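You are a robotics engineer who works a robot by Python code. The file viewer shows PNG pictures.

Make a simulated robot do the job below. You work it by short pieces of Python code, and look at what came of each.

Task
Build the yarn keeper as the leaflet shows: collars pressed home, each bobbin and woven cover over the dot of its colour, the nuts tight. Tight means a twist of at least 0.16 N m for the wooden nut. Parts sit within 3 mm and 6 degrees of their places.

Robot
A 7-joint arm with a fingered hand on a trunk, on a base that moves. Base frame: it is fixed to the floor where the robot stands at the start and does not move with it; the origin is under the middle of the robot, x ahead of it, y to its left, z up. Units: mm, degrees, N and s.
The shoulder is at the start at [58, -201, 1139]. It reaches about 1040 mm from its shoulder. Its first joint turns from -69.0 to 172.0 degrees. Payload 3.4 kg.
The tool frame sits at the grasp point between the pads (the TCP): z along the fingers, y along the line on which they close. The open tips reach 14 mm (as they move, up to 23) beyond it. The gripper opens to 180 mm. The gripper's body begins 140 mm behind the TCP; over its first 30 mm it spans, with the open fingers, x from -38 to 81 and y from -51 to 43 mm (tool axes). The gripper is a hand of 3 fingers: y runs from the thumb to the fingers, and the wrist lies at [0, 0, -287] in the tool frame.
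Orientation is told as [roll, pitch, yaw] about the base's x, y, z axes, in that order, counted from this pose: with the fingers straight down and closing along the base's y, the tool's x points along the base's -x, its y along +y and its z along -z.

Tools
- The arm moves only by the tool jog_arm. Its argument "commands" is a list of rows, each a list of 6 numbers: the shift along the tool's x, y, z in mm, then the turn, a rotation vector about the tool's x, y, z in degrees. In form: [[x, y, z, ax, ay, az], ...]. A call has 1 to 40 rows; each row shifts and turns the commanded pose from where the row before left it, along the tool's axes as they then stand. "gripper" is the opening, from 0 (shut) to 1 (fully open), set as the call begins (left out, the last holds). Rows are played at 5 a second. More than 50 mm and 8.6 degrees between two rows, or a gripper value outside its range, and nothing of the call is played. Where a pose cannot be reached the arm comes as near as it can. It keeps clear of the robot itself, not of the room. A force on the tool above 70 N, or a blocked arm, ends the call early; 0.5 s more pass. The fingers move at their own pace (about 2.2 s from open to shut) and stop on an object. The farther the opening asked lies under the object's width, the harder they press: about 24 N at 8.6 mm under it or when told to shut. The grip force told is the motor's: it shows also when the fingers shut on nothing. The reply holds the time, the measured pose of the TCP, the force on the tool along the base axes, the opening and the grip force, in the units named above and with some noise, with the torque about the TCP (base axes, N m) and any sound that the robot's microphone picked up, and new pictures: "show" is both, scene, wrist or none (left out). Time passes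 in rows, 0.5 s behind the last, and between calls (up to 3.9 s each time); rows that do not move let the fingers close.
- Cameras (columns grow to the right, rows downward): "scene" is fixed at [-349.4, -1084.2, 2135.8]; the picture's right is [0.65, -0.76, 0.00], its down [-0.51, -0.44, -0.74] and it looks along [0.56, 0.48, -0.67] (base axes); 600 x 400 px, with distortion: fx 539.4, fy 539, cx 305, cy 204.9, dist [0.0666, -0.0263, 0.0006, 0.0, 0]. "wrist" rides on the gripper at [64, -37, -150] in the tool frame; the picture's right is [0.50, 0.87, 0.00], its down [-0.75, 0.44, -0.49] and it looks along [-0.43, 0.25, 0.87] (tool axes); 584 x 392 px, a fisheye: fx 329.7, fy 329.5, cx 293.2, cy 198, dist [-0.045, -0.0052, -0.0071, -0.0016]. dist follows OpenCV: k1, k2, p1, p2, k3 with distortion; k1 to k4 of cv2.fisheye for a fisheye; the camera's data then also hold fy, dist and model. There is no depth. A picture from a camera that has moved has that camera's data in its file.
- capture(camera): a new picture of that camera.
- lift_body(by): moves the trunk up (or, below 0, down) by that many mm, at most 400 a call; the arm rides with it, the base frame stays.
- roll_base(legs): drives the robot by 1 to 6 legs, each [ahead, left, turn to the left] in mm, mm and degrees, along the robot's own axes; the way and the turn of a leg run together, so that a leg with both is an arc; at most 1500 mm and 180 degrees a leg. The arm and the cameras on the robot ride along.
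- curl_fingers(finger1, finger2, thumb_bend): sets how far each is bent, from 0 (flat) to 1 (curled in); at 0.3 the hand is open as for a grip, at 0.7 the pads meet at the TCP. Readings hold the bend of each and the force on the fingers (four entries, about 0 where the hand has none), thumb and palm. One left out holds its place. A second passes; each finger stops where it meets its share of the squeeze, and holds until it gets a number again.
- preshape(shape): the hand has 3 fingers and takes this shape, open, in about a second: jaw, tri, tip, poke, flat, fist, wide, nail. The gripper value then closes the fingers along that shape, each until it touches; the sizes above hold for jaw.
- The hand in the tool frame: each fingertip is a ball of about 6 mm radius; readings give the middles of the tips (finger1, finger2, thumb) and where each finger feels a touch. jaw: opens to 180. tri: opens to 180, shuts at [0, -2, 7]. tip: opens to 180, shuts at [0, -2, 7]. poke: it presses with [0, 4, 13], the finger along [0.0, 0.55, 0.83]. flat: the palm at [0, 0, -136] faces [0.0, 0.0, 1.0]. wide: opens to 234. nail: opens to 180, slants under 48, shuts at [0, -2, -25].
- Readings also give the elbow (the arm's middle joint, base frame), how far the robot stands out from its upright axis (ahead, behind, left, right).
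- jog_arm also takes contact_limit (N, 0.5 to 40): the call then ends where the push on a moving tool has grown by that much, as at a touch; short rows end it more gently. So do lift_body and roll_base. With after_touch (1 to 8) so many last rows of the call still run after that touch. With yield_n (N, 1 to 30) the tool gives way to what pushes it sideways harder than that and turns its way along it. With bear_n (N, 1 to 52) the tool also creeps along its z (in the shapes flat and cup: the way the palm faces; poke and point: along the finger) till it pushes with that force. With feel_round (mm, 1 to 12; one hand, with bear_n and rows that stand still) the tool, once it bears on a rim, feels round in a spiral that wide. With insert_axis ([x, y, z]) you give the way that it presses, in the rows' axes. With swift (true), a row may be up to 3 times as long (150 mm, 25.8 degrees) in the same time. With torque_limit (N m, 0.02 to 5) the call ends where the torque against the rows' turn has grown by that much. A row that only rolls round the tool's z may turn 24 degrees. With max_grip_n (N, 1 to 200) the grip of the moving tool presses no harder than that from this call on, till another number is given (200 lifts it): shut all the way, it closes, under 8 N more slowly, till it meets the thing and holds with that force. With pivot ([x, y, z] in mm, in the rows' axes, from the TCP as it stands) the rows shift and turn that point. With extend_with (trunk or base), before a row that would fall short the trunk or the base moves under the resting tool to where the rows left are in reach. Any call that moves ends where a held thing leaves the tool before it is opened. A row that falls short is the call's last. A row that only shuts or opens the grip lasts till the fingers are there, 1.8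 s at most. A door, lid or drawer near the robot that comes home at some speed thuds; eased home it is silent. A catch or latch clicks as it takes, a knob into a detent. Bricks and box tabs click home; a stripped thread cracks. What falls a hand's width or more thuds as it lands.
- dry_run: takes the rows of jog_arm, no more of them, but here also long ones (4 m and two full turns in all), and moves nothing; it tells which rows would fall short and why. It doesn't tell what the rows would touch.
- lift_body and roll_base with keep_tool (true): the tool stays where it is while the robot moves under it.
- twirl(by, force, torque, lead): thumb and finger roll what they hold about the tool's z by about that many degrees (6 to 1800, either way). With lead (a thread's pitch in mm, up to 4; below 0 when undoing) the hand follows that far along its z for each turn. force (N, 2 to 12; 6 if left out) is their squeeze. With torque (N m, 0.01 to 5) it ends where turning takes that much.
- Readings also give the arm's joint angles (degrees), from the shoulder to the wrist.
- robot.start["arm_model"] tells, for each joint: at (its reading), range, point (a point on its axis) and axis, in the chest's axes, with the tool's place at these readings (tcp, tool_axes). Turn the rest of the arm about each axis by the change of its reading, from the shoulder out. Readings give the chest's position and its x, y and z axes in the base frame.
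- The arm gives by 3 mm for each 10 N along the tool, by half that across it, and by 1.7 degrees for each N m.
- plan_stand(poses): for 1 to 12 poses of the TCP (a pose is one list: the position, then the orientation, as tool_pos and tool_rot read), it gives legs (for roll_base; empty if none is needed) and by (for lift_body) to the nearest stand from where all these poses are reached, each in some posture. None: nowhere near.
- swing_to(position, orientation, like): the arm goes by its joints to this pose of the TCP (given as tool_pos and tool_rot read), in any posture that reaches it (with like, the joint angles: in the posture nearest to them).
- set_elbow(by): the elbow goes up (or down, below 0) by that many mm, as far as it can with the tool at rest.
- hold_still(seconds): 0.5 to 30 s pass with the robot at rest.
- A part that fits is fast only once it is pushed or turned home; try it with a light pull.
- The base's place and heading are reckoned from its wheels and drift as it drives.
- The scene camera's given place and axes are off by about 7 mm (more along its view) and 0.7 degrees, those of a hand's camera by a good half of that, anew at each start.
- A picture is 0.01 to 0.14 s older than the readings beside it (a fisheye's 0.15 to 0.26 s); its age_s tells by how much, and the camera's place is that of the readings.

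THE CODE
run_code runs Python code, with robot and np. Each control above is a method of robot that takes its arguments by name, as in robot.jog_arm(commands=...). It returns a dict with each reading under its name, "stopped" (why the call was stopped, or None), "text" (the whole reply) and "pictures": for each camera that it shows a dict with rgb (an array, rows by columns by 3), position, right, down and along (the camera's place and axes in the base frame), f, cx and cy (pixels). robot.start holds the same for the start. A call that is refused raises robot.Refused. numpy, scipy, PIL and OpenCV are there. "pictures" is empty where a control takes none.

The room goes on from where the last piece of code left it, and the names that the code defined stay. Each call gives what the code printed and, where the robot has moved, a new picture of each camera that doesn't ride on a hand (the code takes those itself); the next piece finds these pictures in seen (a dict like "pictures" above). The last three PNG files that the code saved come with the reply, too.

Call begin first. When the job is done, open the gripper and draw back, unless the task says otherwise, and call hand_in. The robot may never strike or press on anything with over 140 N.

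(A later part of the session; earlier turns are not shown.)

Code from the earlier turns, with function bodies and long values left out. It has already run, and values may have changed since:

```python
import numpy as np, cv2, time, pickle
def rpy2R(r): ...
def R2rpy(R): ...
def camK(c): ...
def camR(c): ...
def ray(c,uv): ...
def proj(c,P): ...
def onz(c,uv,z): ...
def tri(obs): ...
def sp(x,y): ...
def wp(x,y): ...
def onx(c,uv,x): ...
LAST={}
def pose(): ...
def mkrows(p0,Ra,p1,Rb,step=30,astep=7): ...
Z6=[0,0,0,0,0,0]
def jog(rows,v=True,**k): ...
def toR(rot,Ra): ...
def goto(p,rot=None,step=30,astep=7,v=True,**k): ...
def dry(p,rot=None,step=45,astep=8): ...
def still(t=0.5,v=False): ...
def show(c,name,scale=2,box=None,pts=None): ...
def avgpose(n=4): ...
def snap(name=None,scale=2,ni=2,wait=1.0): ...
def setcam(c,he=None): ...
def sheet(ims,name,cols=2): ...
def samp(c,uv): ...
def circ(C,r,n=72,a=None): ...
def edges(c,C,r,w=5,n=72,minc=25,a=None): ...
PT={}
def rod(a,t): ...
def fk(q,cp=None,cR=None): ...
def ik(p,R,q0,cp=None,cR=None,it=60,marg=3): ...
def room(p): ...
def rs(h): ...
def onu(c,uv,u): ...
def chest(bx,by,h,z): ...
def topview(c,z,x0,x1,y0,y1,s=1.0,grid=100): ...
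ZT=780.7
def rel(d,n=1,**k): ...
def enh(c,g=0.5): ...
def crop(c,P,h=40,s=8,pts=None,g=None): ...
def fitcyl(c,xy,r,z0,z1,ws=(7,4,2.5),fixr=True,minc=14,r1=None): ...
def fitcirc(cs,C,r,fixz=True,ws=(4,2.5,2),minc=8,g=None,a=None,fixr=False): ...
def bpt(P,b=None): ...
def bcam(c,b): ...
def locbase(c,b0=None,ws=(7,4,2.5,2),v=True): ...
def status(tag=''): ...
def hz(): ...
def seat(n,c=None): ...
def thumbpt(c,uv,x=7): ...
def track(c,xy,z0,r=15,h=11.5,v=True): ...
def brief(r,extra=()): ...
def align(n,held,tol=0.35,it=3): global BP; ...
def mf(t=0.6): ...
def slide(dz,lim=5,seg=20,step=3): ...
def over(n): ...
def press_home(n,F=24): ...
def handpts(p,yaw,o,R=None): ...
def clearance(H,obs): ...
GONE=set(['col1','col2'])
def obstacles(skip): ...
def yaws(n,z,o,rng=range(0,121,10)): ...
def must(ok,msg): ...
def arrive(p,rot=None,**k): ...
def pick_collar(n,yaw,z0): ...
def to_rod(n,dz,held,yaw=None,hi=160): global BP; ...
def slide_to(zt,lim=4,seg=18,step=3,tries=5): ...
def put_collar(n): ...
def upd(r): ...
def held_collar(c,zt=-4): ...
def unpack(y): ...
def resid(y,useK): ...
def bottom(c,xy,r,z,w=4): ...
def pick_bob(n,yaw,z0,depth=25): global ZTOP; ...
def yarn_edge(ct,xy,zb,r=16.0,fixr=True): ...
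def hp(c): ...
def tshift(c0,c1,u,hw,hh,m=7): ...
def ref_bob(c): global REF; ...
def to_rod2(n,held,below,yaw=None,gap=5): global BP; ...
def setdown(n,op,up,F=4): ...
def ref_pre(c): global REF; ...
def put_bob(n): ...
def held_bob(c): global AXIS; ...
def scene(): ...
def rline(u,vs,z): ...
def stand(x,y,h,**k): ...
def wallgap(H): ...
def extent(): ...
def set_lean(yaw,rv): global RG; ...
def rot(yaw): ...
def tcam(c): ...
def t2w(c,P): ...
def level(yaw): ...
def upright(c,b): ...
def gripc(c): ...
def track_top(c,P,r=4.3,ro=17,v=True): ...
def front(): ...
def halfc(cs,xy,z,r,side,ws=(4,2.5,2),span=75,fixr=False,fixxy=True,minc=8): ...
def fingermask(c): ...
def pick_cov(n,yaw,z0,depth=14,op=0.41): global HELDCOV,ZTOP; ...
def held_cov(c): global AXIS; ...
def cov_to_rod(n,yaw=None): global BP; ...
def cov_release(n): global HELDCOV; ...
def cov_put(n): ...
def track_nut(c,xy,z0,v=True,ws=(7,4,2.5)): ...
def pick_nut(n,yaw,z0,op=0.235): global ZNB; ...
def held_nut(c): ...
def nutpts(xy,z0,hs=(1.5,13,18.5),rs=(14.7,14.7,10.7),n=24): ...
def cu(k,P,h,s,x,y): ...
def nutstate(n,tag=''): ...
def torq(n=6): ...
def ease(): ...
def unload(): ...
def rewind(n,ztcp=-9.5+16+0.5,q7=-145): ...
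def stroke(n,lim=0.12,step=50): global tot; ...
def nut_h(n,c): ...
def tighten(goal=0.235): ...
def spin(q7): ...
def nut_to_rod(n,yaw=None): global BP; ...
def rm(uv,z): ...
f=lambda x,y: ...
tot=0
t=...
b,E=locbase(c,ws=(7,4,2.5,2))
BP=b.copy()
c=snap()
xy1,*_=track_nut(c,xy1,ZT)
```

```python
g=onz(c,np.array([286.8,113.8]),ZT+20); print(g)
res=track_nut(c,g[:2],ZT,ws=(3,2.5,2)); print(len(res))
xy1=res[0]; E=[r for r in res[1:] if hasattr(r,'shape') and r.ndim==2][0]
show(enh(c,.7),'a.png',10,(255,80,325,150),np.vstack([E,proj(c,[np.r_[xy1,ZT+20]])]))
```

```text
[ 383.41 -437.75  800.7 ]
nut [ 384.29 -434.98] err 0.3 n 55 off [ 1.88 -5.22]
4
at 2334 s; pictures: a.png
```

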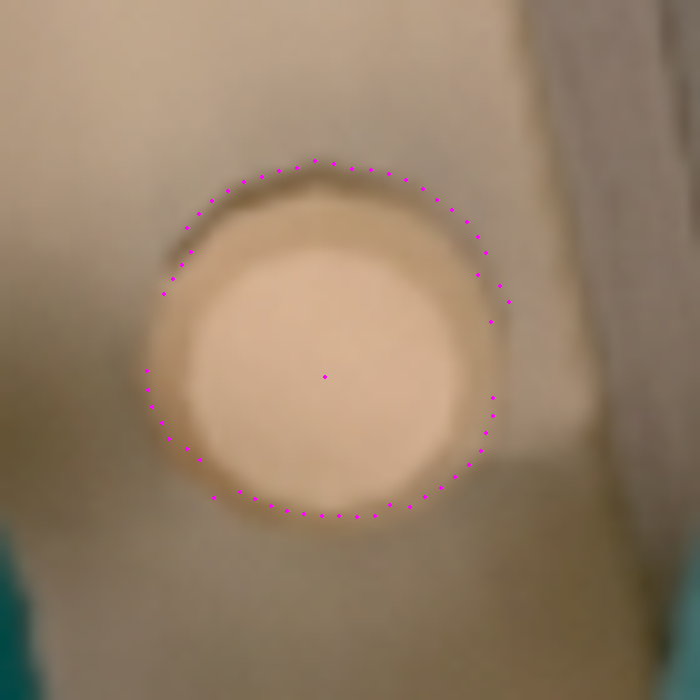

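```python
PT['nut1'][:2]=xy1
jog([Z6]*2,gripper=0.245,v=False)
arrive(np.r_[xy1,880],rot(39)); level(39)
r=rel(np.r_[xy1,ZT+42]-pose()[0],8,contact_limit=3); must(not r['stopped'],'touch')
def looknut(xy,z0,name='a.png',ws=(4,2.5,2)):
    c=snap(); res=track_nut(c,xy,z0,ws=ws); xy=res[0]; E=[r for r in res[1:] if hasattr(r,'shape') and r.ndim==2][0]
    show(enh(c,.7),name,5,(200,80,380,240),np.vstack([E,proj(c,[np.r_[xy,z0+20]])])); return c,xy
c,xy1=looknut(xy1,ZT); print(xy1,t2w(c,[0,0,0]),LAST['fingertips'])
```

```text
t 2340.3 pos [384.7, -435.0, 822.6] rot [-0.4, 0.4, 39.1] F [0.0, -0.3, -0.4] T [-0.02, 0.02, 0.02] open 43.2 gf 0.1 | stop: None
nut [ 384.78 -435.03] err 0.21 n 55 off [-0.2   1.86]
[ 384.78 -435.03] [ 384.63 -436.73  823.63] [[23.7, 14.1, 6.0], [-24.0, 13.6, 8.1], [0.4, -28.6, 7.6]]
at 2341 s; pictures: scene, a.png
```

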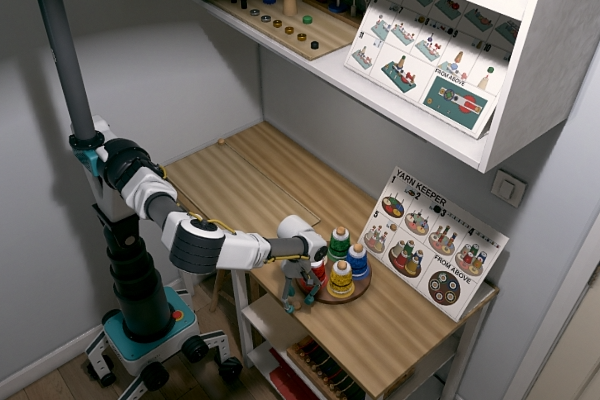

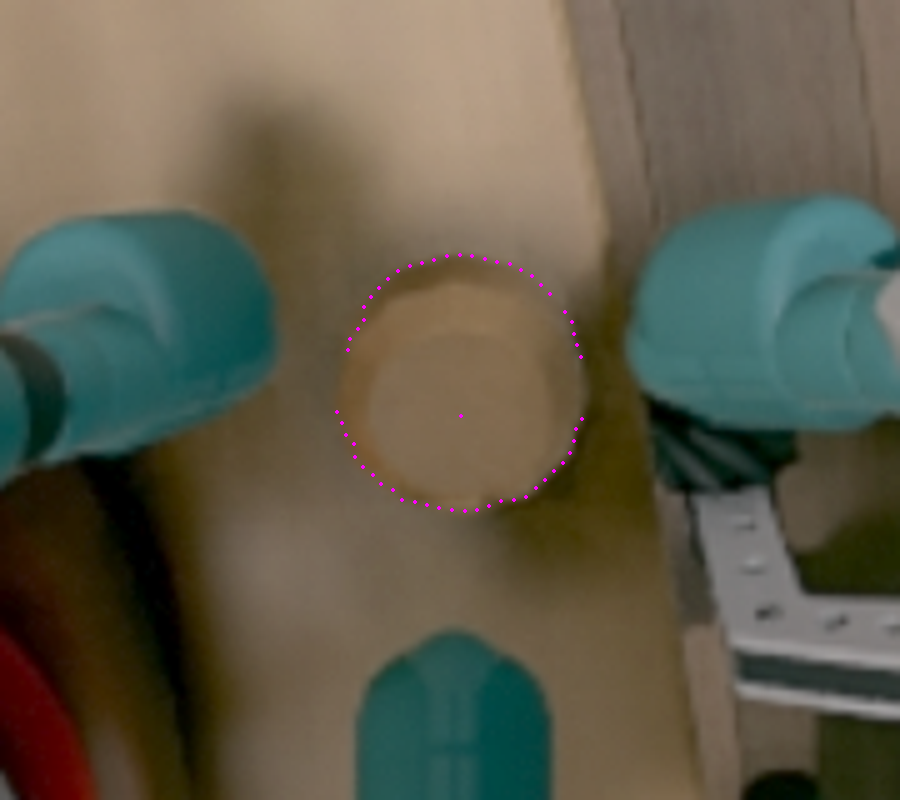

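```python
d=np.r_[xy1,0]-t2w(c,[0,0,0]); d[2]=0; rel(d,2,v=False)
r=rel([0,0,-19],8,contact_limit=2.5); must(not r['stopped'],'touch')
c,xy1=looknut(xy1,ZT); d=np.r_[xy1,0]-t2w(c,[0,0,0]); d[2]=0; print(d); must(np.linalg.norm(d)<4,'off'); rel(d,2,v=False)
r=rel([0,0,-12],10,contact_limit=2.5)
print(LAST.get('touch'))
rel([0,0,3.0],1)
c,xy1=looknut(xy1,ZT,'b.png'); print(xy1,t2w(c,[0,0,0]))
```

```text
t 2344.2 pos [384.2, -435.0, 803.8] rot [-0.4, 0.4, 39.1] F [0.3, 0.4, -0.1] T [0.02, 0.02, -0.03] open 43.2 gf 0.0 | stop: None
nut [ 384.65 -434.72] err 0.17 n 56 off [-0.19  0.22]
[0.15 0.07 0.  ]
t 2348.2 pos [385.1, -434.9, 796.0] rot [-0.4, 0.3, 39.1] F [-0.4, 0.2, 2.4] T [0.07, -0.02, 0.0] open 44.1 gf 0.1 | stop: stopped in row 10: the force on the tool changed by as much as was asked; the commanded pose now lies on the row's line, as far along as the tool got
[None, [-23.8, 14.7, 14.1], None]
t 2349.0 pos [384.0, -434.3, 797.3] rot [-0.4, 0.4, 39.1] F [0.3, -0.3, -0.9] T [0.01, -0.01, 0.02] open 44.2 gf 0.0 | stop: None
nut [ 384.87 -434.07] err 0.22 n 56 off [0.25 1.28]
[ 384.87 -434.07] [ 384.28 -435.2   798.96]
at 2350 s; pictures: scene, a.png, b.png
```

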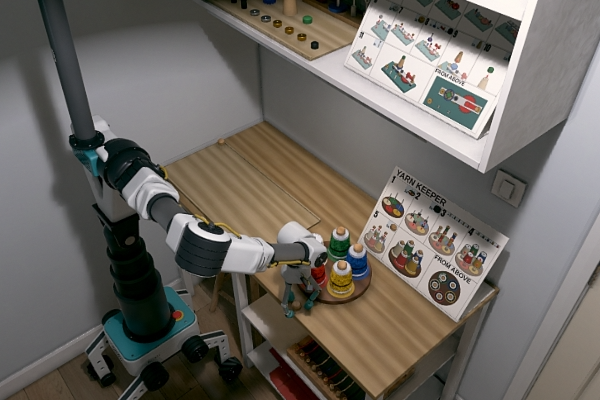

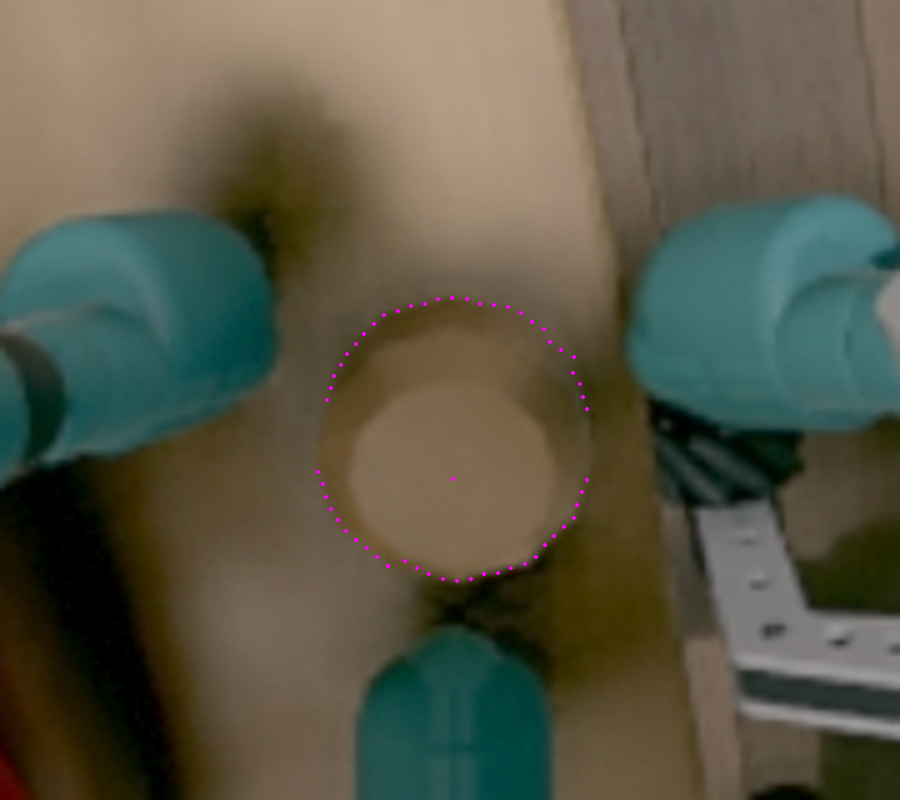

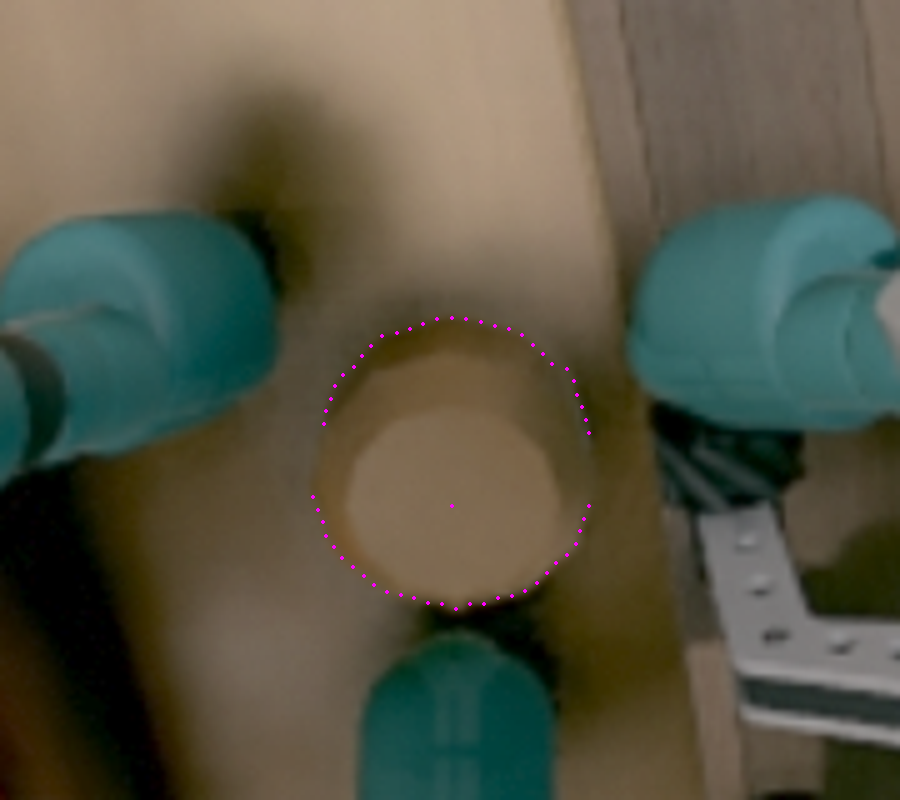

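```python
d=np.r_[xy1,0]-t2w(c,[0,0,0]); d[2]=0; rel(d*0.7,1,v=False)
jog([Z6]*8,gripper=0,max_grip_n=6,v=False); r=jog([Z6]*3,gripper=0,max_grip_n=14)
print(LAST['touch'],mf()); must(22<LAST['opening']<32,'grip')
ZNB=-16.5
rel([0,0,30],5); c=snap(); h,E=held_nut(c); show(enh(c,.7),'b.png',6,(220,110,360,240),E); GONE.add('nut1')
```

```text
t 2353.7 pos [385.0, -434.5, 798.2] rot [-0.4, 0.4, 39.1] F [-0.4, -0.4, 0.9] T [-0.02, 0.01, 0.01] open 25.4 gf 14.7 | stop: None
[[13.9, 7.5, 6.8], [-10.3, 8.2, 7.4], [0.6, -13.2, 6.2]] [ 0.14 -0.29  0.25]
t 2355.8 pos [385.2, -434.3, 827.9] rot [-0.4, 0.4, 39.1] F [-0.1, 1.6, 0.6] T [-0.01, -0.03, 0.03] open 25.4 gf 14.0 | stop: None
  held nut [-1.45  1.49] top [-1.44  1.86] 0.2 0.14 58
at 2357 s; pictures: scene, b.png
```

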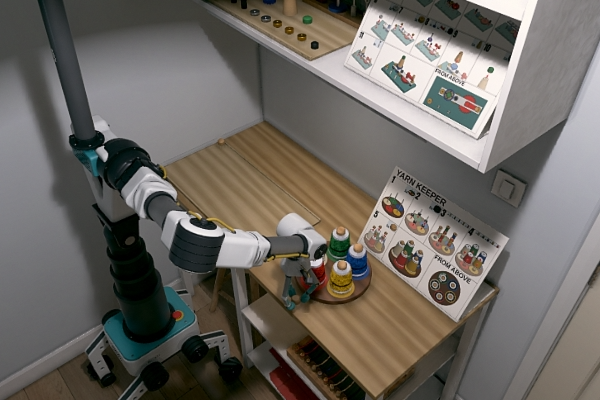

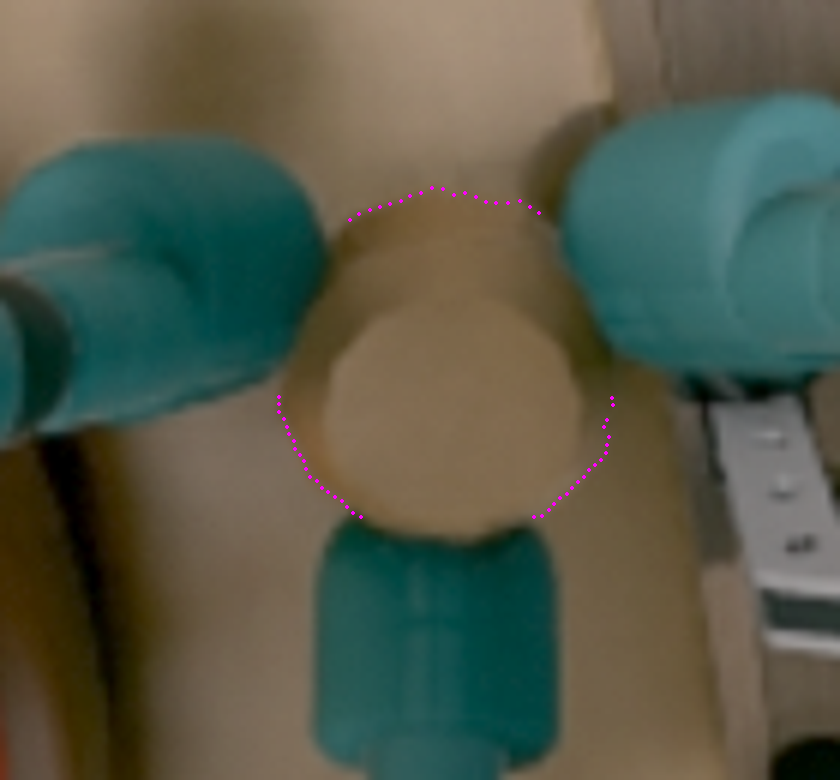

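```python
r=rel([0,0,142],7); print(LAST['joint angles'],LAST['elbow'])
err=nut_to_rod('red'); print(err, LAST['joint angles'],LAST['elbow'])
```

```text
t 2358.7 pos [385.5, -433.5, 967.9] rot [-0.4, 0.3, 39.0] F [-0.4, 0.5, 1.1] T [-0.01, -0.01, 0.01] open 25.6 gf 14.1 | stop: None
[41.3, 122.9, -52.5, 113.1, -70.2, 71.6, 38.6] [45.6, -383.3, 1361.3]
-127.7 [36.4, 99.3, -31.3, 103.4, -82.2, 89.8, -142.1]
base [-0.93 -3.44 -0.33 -0.02  0.04 -0.94] inl 146 / 159 med 0.15
  held nut [-1.53  1.55] top [-1.48  1.6 ] 0.11 0.13 56
base [-0.45 -4.96  0.5   0.05  0.06 -0.99] inl 139 / 151 med 0.12
  held nut [-1.54  1.63] top [-1.47  1.57] 0.12 0.15 53
  rod tip - part [ 0.21 -0.5  -4.85] TCP over tip 21.4
  held nut [-1.38  1.76] top [-1.24  1.88] 0.19 0.14 54
  rod tip - part [-1.05 -0.01 -4.59] TCP over tip 21.1
  held nut [-1.67  1.87] top [-1.53  2.03] 0.16 0.18 55
  rod tip - part [ 0.    0.29 -4.43] TCP over tip 20.9
0.290082844004841 [34.8, 100.1, -35.9, 104.1, -82.9, 83.7, -142.9] [133.1, -443.3, 1258.4]
at 2374 s; pictures: scene, a.png, b.png
```

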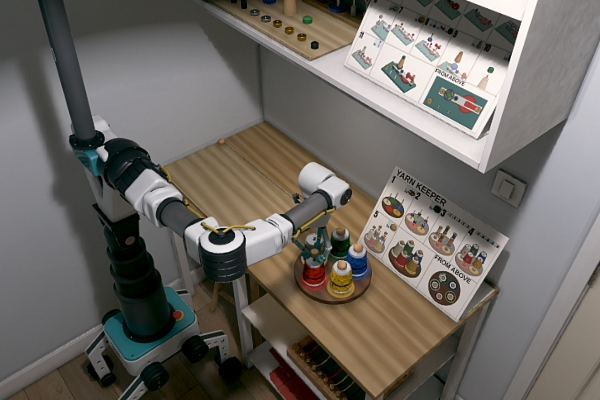

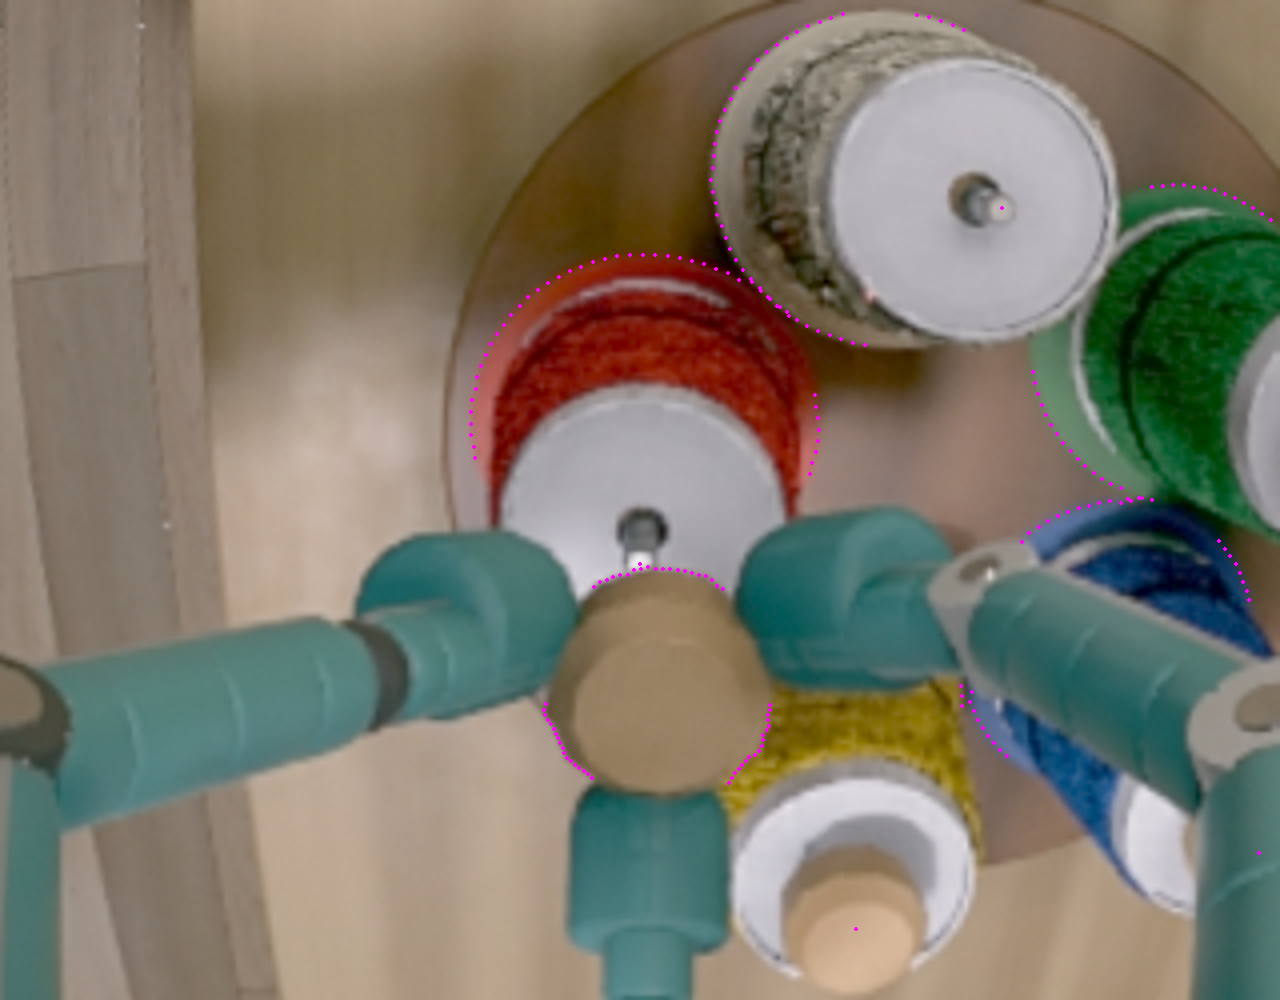

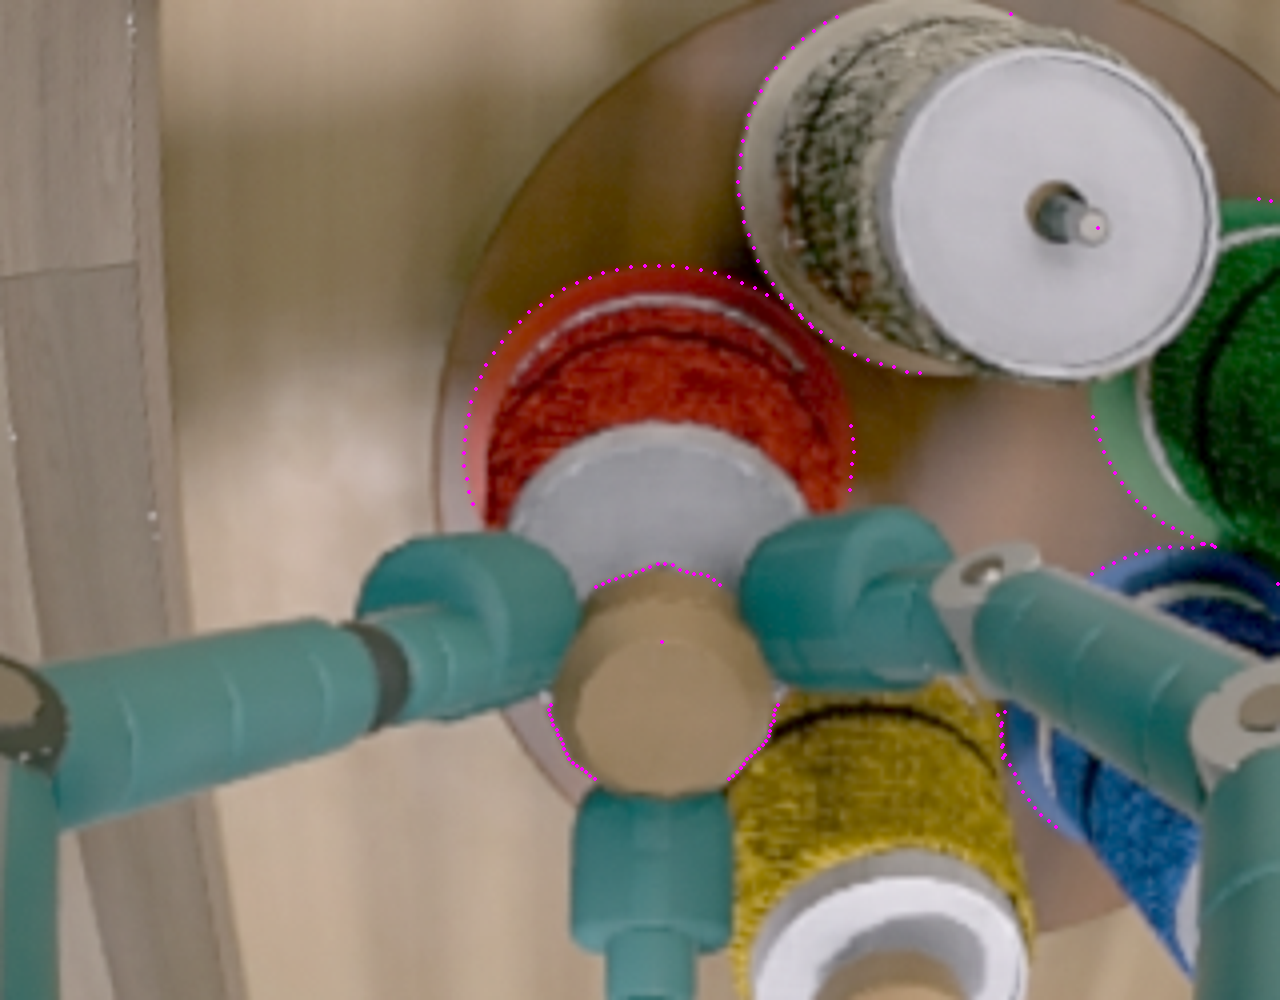

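```python
r=rel([0,0,-18],18,contact_limit=2)
c,d=nutstate('red'); show(enh(c,.6),'b.png',5,(200,80,380,240))
print(LAST['fingertips'],LAST['touch'],LAST['joint angles'])
```

```text
t 2377.0 pos [486.9, -418.3, 922.7] rot [-0.1, 0.1, -127.4] F [0.6, -0.5, 0.8] T [-0.02, 0.0, 0.01] open 25.8 gf 14.8 | stop: stopped in row 11: the force on the tool changed by as much as was asked; the commanded pose now lies on the row's line, as far along as the tool got
  held nut [-1.29  2.37] top [-1.14  2.1 ] 0.19 0.4 55
 nut bottom - rod tip [ 0.38  0.24 -3.24] F [ 0.02 -1.41  0.95] T [-0.03, 0.01, 0.02] q7 -142.6 b [-1.03 -4.41 -1.09]
[[17.3, 10.9, 6.3], [-14.1, 8.3, 5.7], [0.3, -16.4, 6.4]] [[14.3, 9.5, 5.8], [-10.7, 8.5, 6.7], [0.8, -12.5, 5.7]] [34.4, 99.9, -36.5, 104.4, -83.3, 82.7, -142.6]
at 2378 s; pictures: scene, b.png
```

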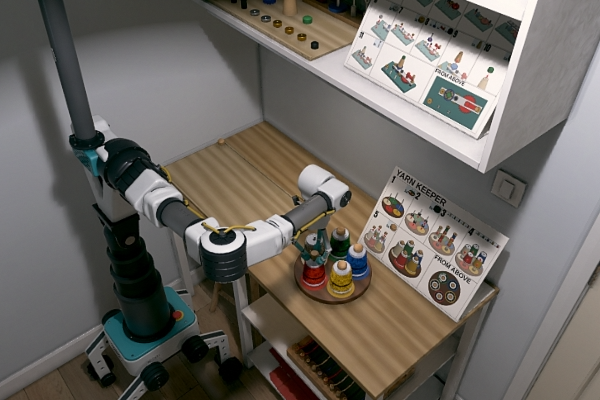

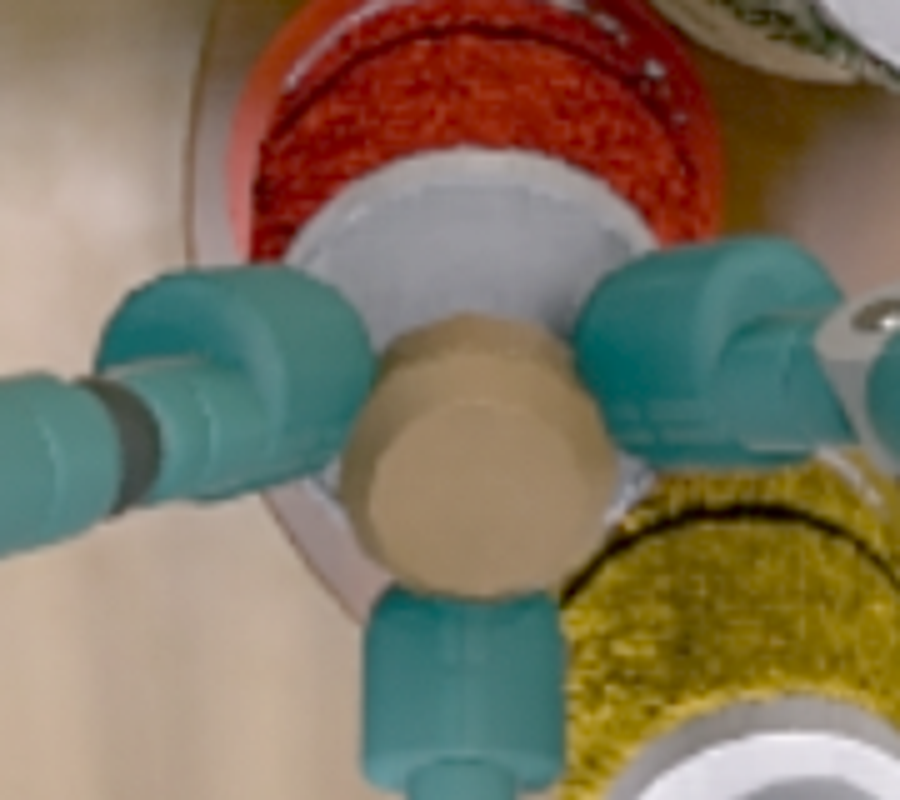

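```python
F=mf(); print(F); rel(np.r_[np.clip(F[:2]*0.25,-.6,.6),0],v=False)
r=rel([0,0,-10],14,contact_limit=2.5)
c,d=nutstate('red'); show(enh(c,.6),'b.png',5,(200,80,380,240))
```

```text
[ 0.2  -1.94  1.62]
t 2382.8 pos [486.8, -417.8, 915.4] rot [-0.1, 0.1, -127.4] F [-1.0, -1.1, 0.3] T [0.0, 0.0, -0.05] open 25.2 gf 13.6 | stop: stopped in row 14: the force on the tool changed by as much as was asked; the commanded pose now lies on the row's line, as far along as the tool got
  held nut [-1.32  1.6 ] top [-1.33  1.66] 0.16 0.2 52
 nut bottom - rod tip [ -0.13  -0.54 -11.14] F [-1.52 -1.17 -0.43] T [0.01, 0.01, 0.01] q7 -142.7 b [-1.39 -5.   -1.04]
at 2384 s; pictures: scene, b.png
```

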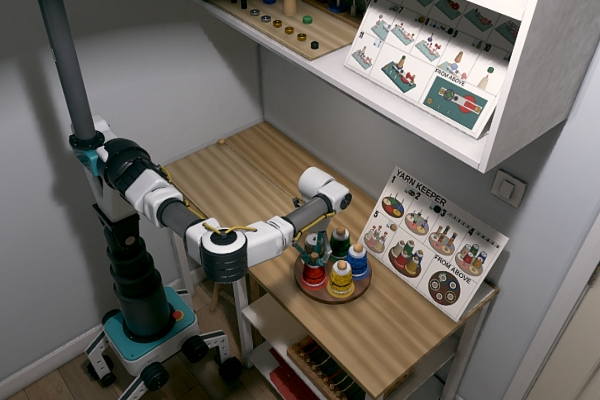

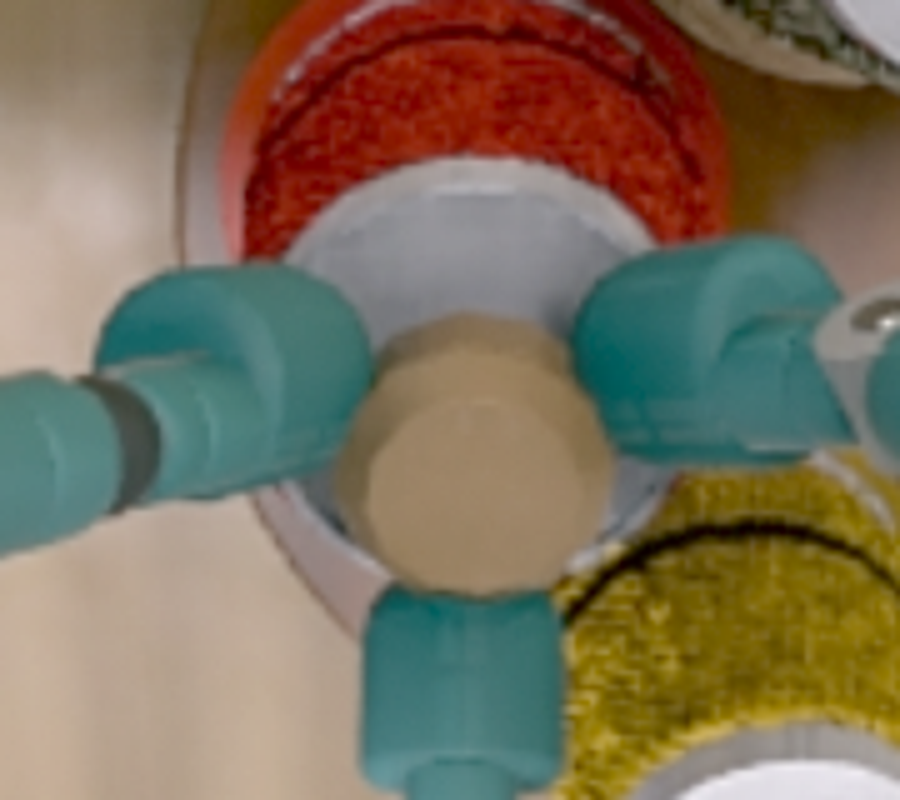

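```python
tot=0
r=jog([Z6]*5,bear_n=3)
for i in range(6):
    rewind('red',ztcp=6.8 if i==0 else 6.5,q7=-146.5)
    t=stroke('red',step=45)
    if t: break
print(t,tot,LAST['joint angles'])
c,d=nutstate('red'); show(enh(c,.6),'a.png',5,(200,80,380,240))
```

```text
t 2385.5 pos [487.0, -417.9, 914.9] rot [0.0, 0.1, -127.5] F [-1.5, -2.5, 4.1] T [-0.01, 0.03, -0.03] open 25.6 gf 14.1 | stop: None
  regrip [-0.26 -0.23  0.33] 24.4 [-2.83  0.12 -0.11] [[12.0, 7.0, 6.8], [-12.0, 6.7, 7.7], [0.5, -14.2, 7.1]]
  turned 44 z 914.7 F [-1.91, -1.06, 2.92] T [0.   0.02 0.04] None []
  turned 89 z 914.5 F [-0.7, 1.33, 3.71] T [ 0.03 -0.03  0.04] None []
  turned 135 z 914.3 F [0.74, 0.43, 3.08] T [ 0.04 -0.05  0.01] None []
  turned 180 z 915.7 F [3.58, 1.04, 3.12] T [ 0.01 -0.06  0.02] None []
  turned 224 z 915.5 F [1.16, -2.08, 4.08] T [-0.01 -0.01  0.02] None []
  turned 269 z 914.4 F [-1.13, -1.18, 1.6] T [-0.02  0.    0.04] None []
  turned 308 z 915.4 F [-0.96, -3.06, 1.89] T [-0.03  0.03  0.03] None []
  regrip [ 0.    0.64 -0.4 ] 25.4 [-2.49  1.15 -0.03] [[13.0, 8.0, 7.0], [-12.0, 8.7, 7.2], [0.4, -13.8, 7.4]]
  turned 352 z 914.6 F [-0.48, 2.22, 1.32] T [ 0.01 -0.01  0.04] None []
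  turned 397 z 914.1 F [0.38, 1.03, 1.53] T [-0.   -0.02  0.02] None []
  turned 443 z 913.6 F [2.33, -0.96, 3.19] T [ 0.   -0.02  0.01] None []
  turned 487 z 914.6 F [2.6, -0.41, 3.46] T [-0.01 -0.03  0.03] None []
  turned 532 z 914.6 F [0.1, -2.48, 1.79] T [-0.04  0.01  0.03] None []
  turned 577 z 912.9 F [-0.04, -2.18, 2.06] T [-0.02  0.    0.03] None []
  turned 614 z 912.8 F [-2.22, -0.94, 1.62] T [-0.02  0.02  0.05] None []
  regrip [-0.12 -0.37  0.61] 26.7 [ 1.31  1.2  -0.23] [[12.7, 7.8, 6.9], [-11.7, 7.5, 6.7], [-1.0, -15.4, 6.1]]
  turned 659 z 913.9 F [0.78, -0.66, 2.65] T [-0.02  0.01  0.04] None []
  turned 704 z 913.8 F [1.91, -1.18, 2.8] T [-0.    0.01  0.04] None []
  turned 748 z 914.6 F [-0.05, -2.54, 2.75] T [-0.01 -0.01  0.03] None []
  turned 793 z 914.3 F [-1.53, -0.91, 4.11] T [-0.01 -0.02  0.03] None []
  turned 837 z 913.3 F [-0.37, 1.41, 1.46] T [0.   0.   0.02] None []
  turned 882 z 912.8 F [-1.62, 2.13, 4.23] T [-0.01 -0.01  0.04] None []
  turned 919 z 914.3 F [0.28, 2.14, 1.54] T [0.01 0.   0.03] None []
  regrip [ 0.    0.45 -0.32] 27.4 [0.63 1.01 0.1 ] [[13.3, 5.2, 7.0], [-11.3, 6.8, 4.8], [-0.2, -15.8, 6.2]]
  turned 964 z 915.7 F [-2.6, -0.61, 2.08] T [-0.01  0.02  0.03] None []
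  turned 1009 z 914.2 F [-4.82, 0.0, 3.85] T [-0.01  0.02  0.03] None []
  turned 1053 z 914.0 F [-2.45, 4.03, 3.39] T [0.02 0.   0.  ] None []
  turned 1098 z 914.4 F [-0.63, 4.32, 1.06] T [0.01 0.02 0.05] None []
  turned 1142 z 914.9 F [1.56, 2.67, 2.85] T [-0.    0.    0.03] None []
  turned 1186 z 915.3 F [2.84, 1.54, 2.62] T [ 0.02 -0.    0.06] None []
  turned 1223 z 914.0 F [3.42, -0.1, 2.5] T [ 0.01 -0.01  0.05] None []
  regrip [-0.57 -0.17 -0.1 ] 26.2 [-0.47  0.6   0.05] [[13.0, 8.0, 6.2], [-13.4, 7.1, 6.7], [0.1, -14.9, 5.1]]
  turned 1267 z 915.7 F [-0.03, 1.82, 2.97] T [-0.02 -0.01  0.03] None []
  turned 1312 z 915.4 F [-0.14, 0.93, 3.21] T [-0.03  0.01  0.04] None []
  turned 1356 z 914.3 F [0.03, 1.47, 3.42] T [-0.01 -0.01  0.03] None []
  turned 1401 z 913.7 F [0.24, 2.17, 2.79] T [0.06 0.05 0.04] None []
  turned 1426 z 914.3 F [2.74, -1.04, 0.14] T [0.01 0.05 0.07] stopped in row 6: the torque grew by the amount asked; the commanded pose is now the measured one []
True 1425.7 [11.3, 108.8, -24.4, 104.0, -75.0, 70.4, 62.1]
  held nut [-1.77  1.12] top [-1.37  1.53] 0.24 0.22 53
 nut bottom - rod tip [ -0.34   0.19 -12.03] F [ 3.06 -1.11 -0.08] T [0.04, 0.04, 0.04] q7 62.2 b [-2.02 -5.25 -1.03]
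at 2633 s; pictures: scene, b.png, a.png
```

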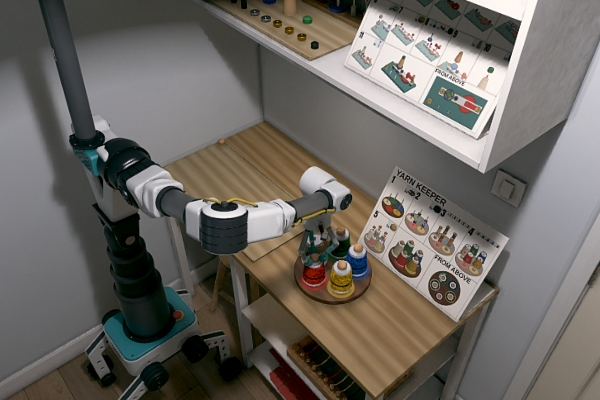

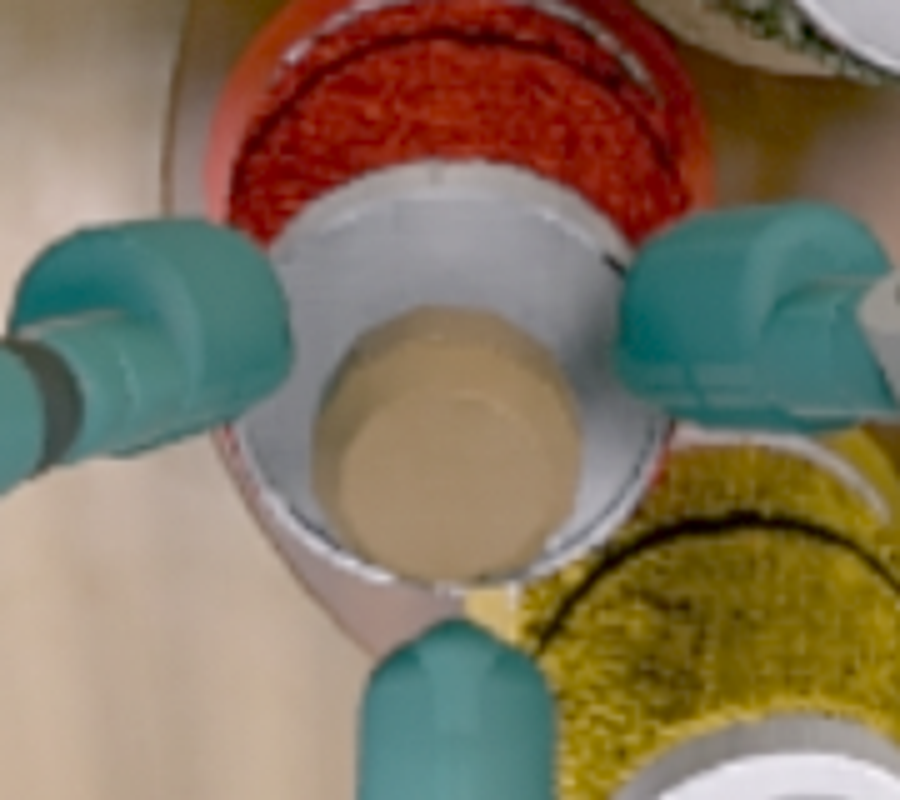

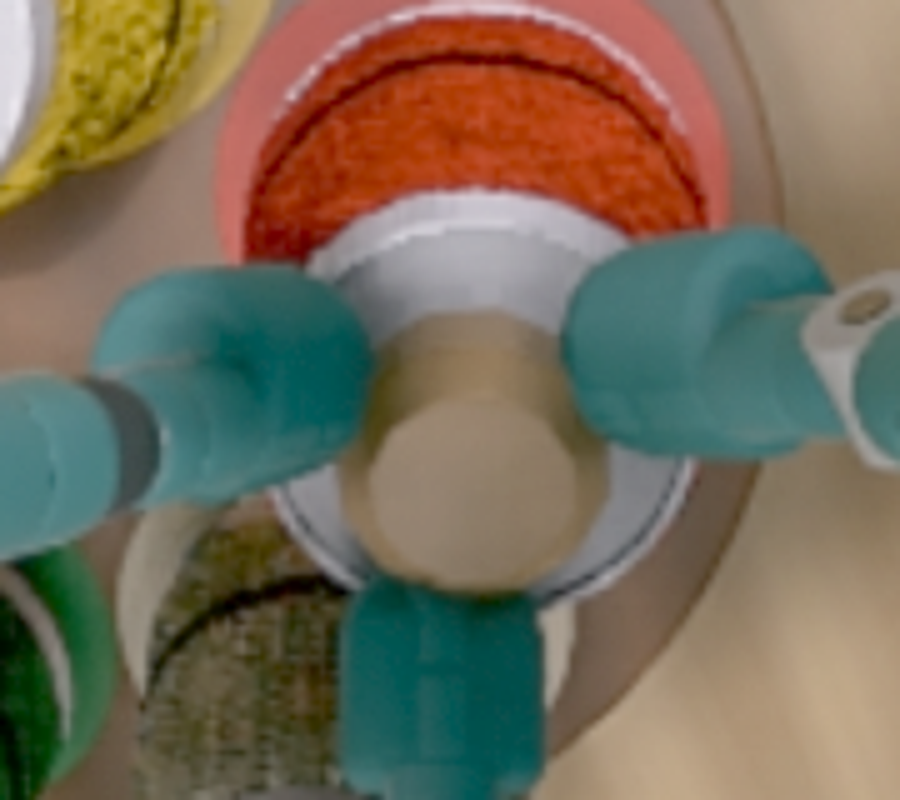

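```python
ease(); T=tighten(); print(T)
c,d=nutstate('red'); show(enh(c,.6),'a.png',5,(200,80,380,240)); print(LAST['finger forces'],LAST['touch'])
```

```text
twist [ 0.03  0.04 -0.02] F [4.06, -2.39, -0.31]
  +2 deg: twist [0.   0.01 0.05] yaw 23.5 F [3.17, -1.79, 0.61] []
  +2 deg: twist [-0.01  0.02  0.09] yaw 21.7 F [1.36, -1.92, 0.6] []
  +2 deg: twist [-0.    0.01  0.12] yaw 19.5 F [3.02, -1.18, 0.55] []
  +2 deg: twist [-0.02 -0.    0.14] yaw 17.3 F [1.9, -2.71, 0.35] []
  +2 deg: twist [0.01 0.02 0.19] yaw 15.4 F [1.9, -2.41, 1.06] []
  +2 deg: twist [0.   0.01 0.19] yaw 13.5 F [1.87, -2.45, -0.12] []
  +2 deg: twist [-0.    0.01  0.21] yaw 11.6 F [2.51, -2.42, 1.23] []
  +2 deg: twist [-0.01  0.    0.23] yaw 9.7 F [2.06, -2.64, 1.45] []
  +2 deg: twist [0.01 0.03 0.25] yaw 7.8 F [1.37, -2.29, 0.94] []
0.24875
  held nut [-2.1   2.25] top [-1.64  2.37] 0.25 0.13 53
 nut bottom - rod tip [  0.18   0.22 -12.34] F [ 1.7  -2.41  0.79] T [0.01, 0.02, 0.22] q7 79.8 b [-1.46 -3.9  -1.28]
[16.7, 11.4, 0.0, 0.0, 12.5, 0.0] [[13.9, 8.3, 6.5], [-10.8, 8.7, 6.0], [1.1, -11.8, 5.7]]
at 2686 s; pictures: scene, a.png
```

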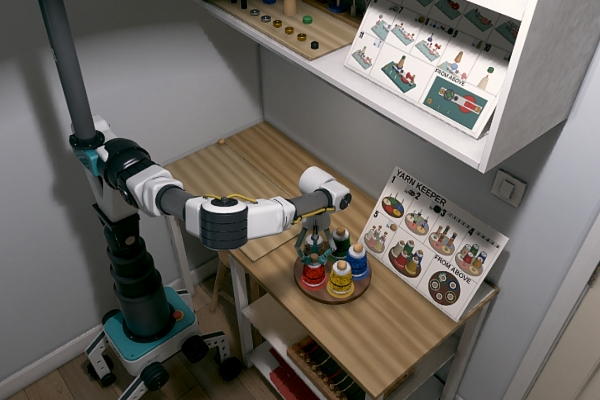

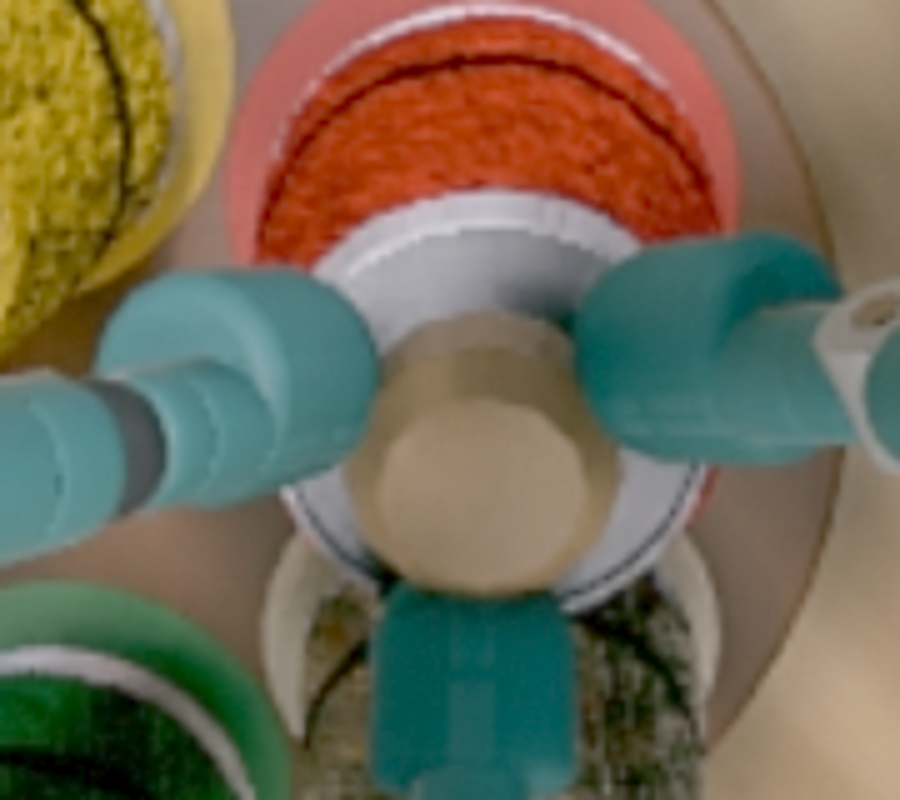

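```python
r=jog([Z6]*5,gripper=0.22); r=rel([0,0,60],4)
c=snap(); b,E=locbase(c,ws=(7,4,2.5,2)); BP=b.copy(); BP[3:5]=0
print(nut_h('red',c)); show(enh(c,.7),'a.png',2)
for p in ([520,-400,978],[550,-370,978],[580,-330,978],[610,-280,978],[640,-220,975]):
    arrive(p,rot(30)); print(LAST['joint angles'],LAST['elbow'])
```

```text
t 2688.4 pos [490.9, -417.0, 914.3] rot [-0.1, 0.0, 7.6] F [-0.1, 0.2, 0.7] T [0.01, -0.02, 0.02] open 38.3 gf 0.1 | stop: None
t 2689.7 pos [491.5, -416.7, 973.4] rot [-0.1, 0.0, 7.6] F [0.6, 0.6, 0.1] T [0.0, -0.03, 0.01] open 38.3 gf 0.0 | stop: None
base [-2.15 -3.9  -0.75  0.42 -0.24 -1.37] inl 143 / 155 med 0.11
(np.float64(94.11), 0.22)
[3.5, 111.5, -9.3, 101.9, -70.5, 77.1, 59.9] [168.6, -426.5, 1340.3]
[-9.2, 115.3, 1.5, 101.8, -67.8, 73.6, 63.3] [206.9, -420.5, 1354.9]
[-18.1, 121.1, 8.3, 102.4, -64.1, 69.4, 67.5] [247.2, -406.6, 1381.2]
[-25.8, 128.7, 14.5, 102.2, -59.4, 65.5, 72.0] [296.5, -378.7, 1402.8]
[-31.6, 135.7, 20.0, 102.5, -56.2, 62.0, 77.7] [338.7, -350.0, 1416.2]
at 2696 s; pictures: scene, a.png
```

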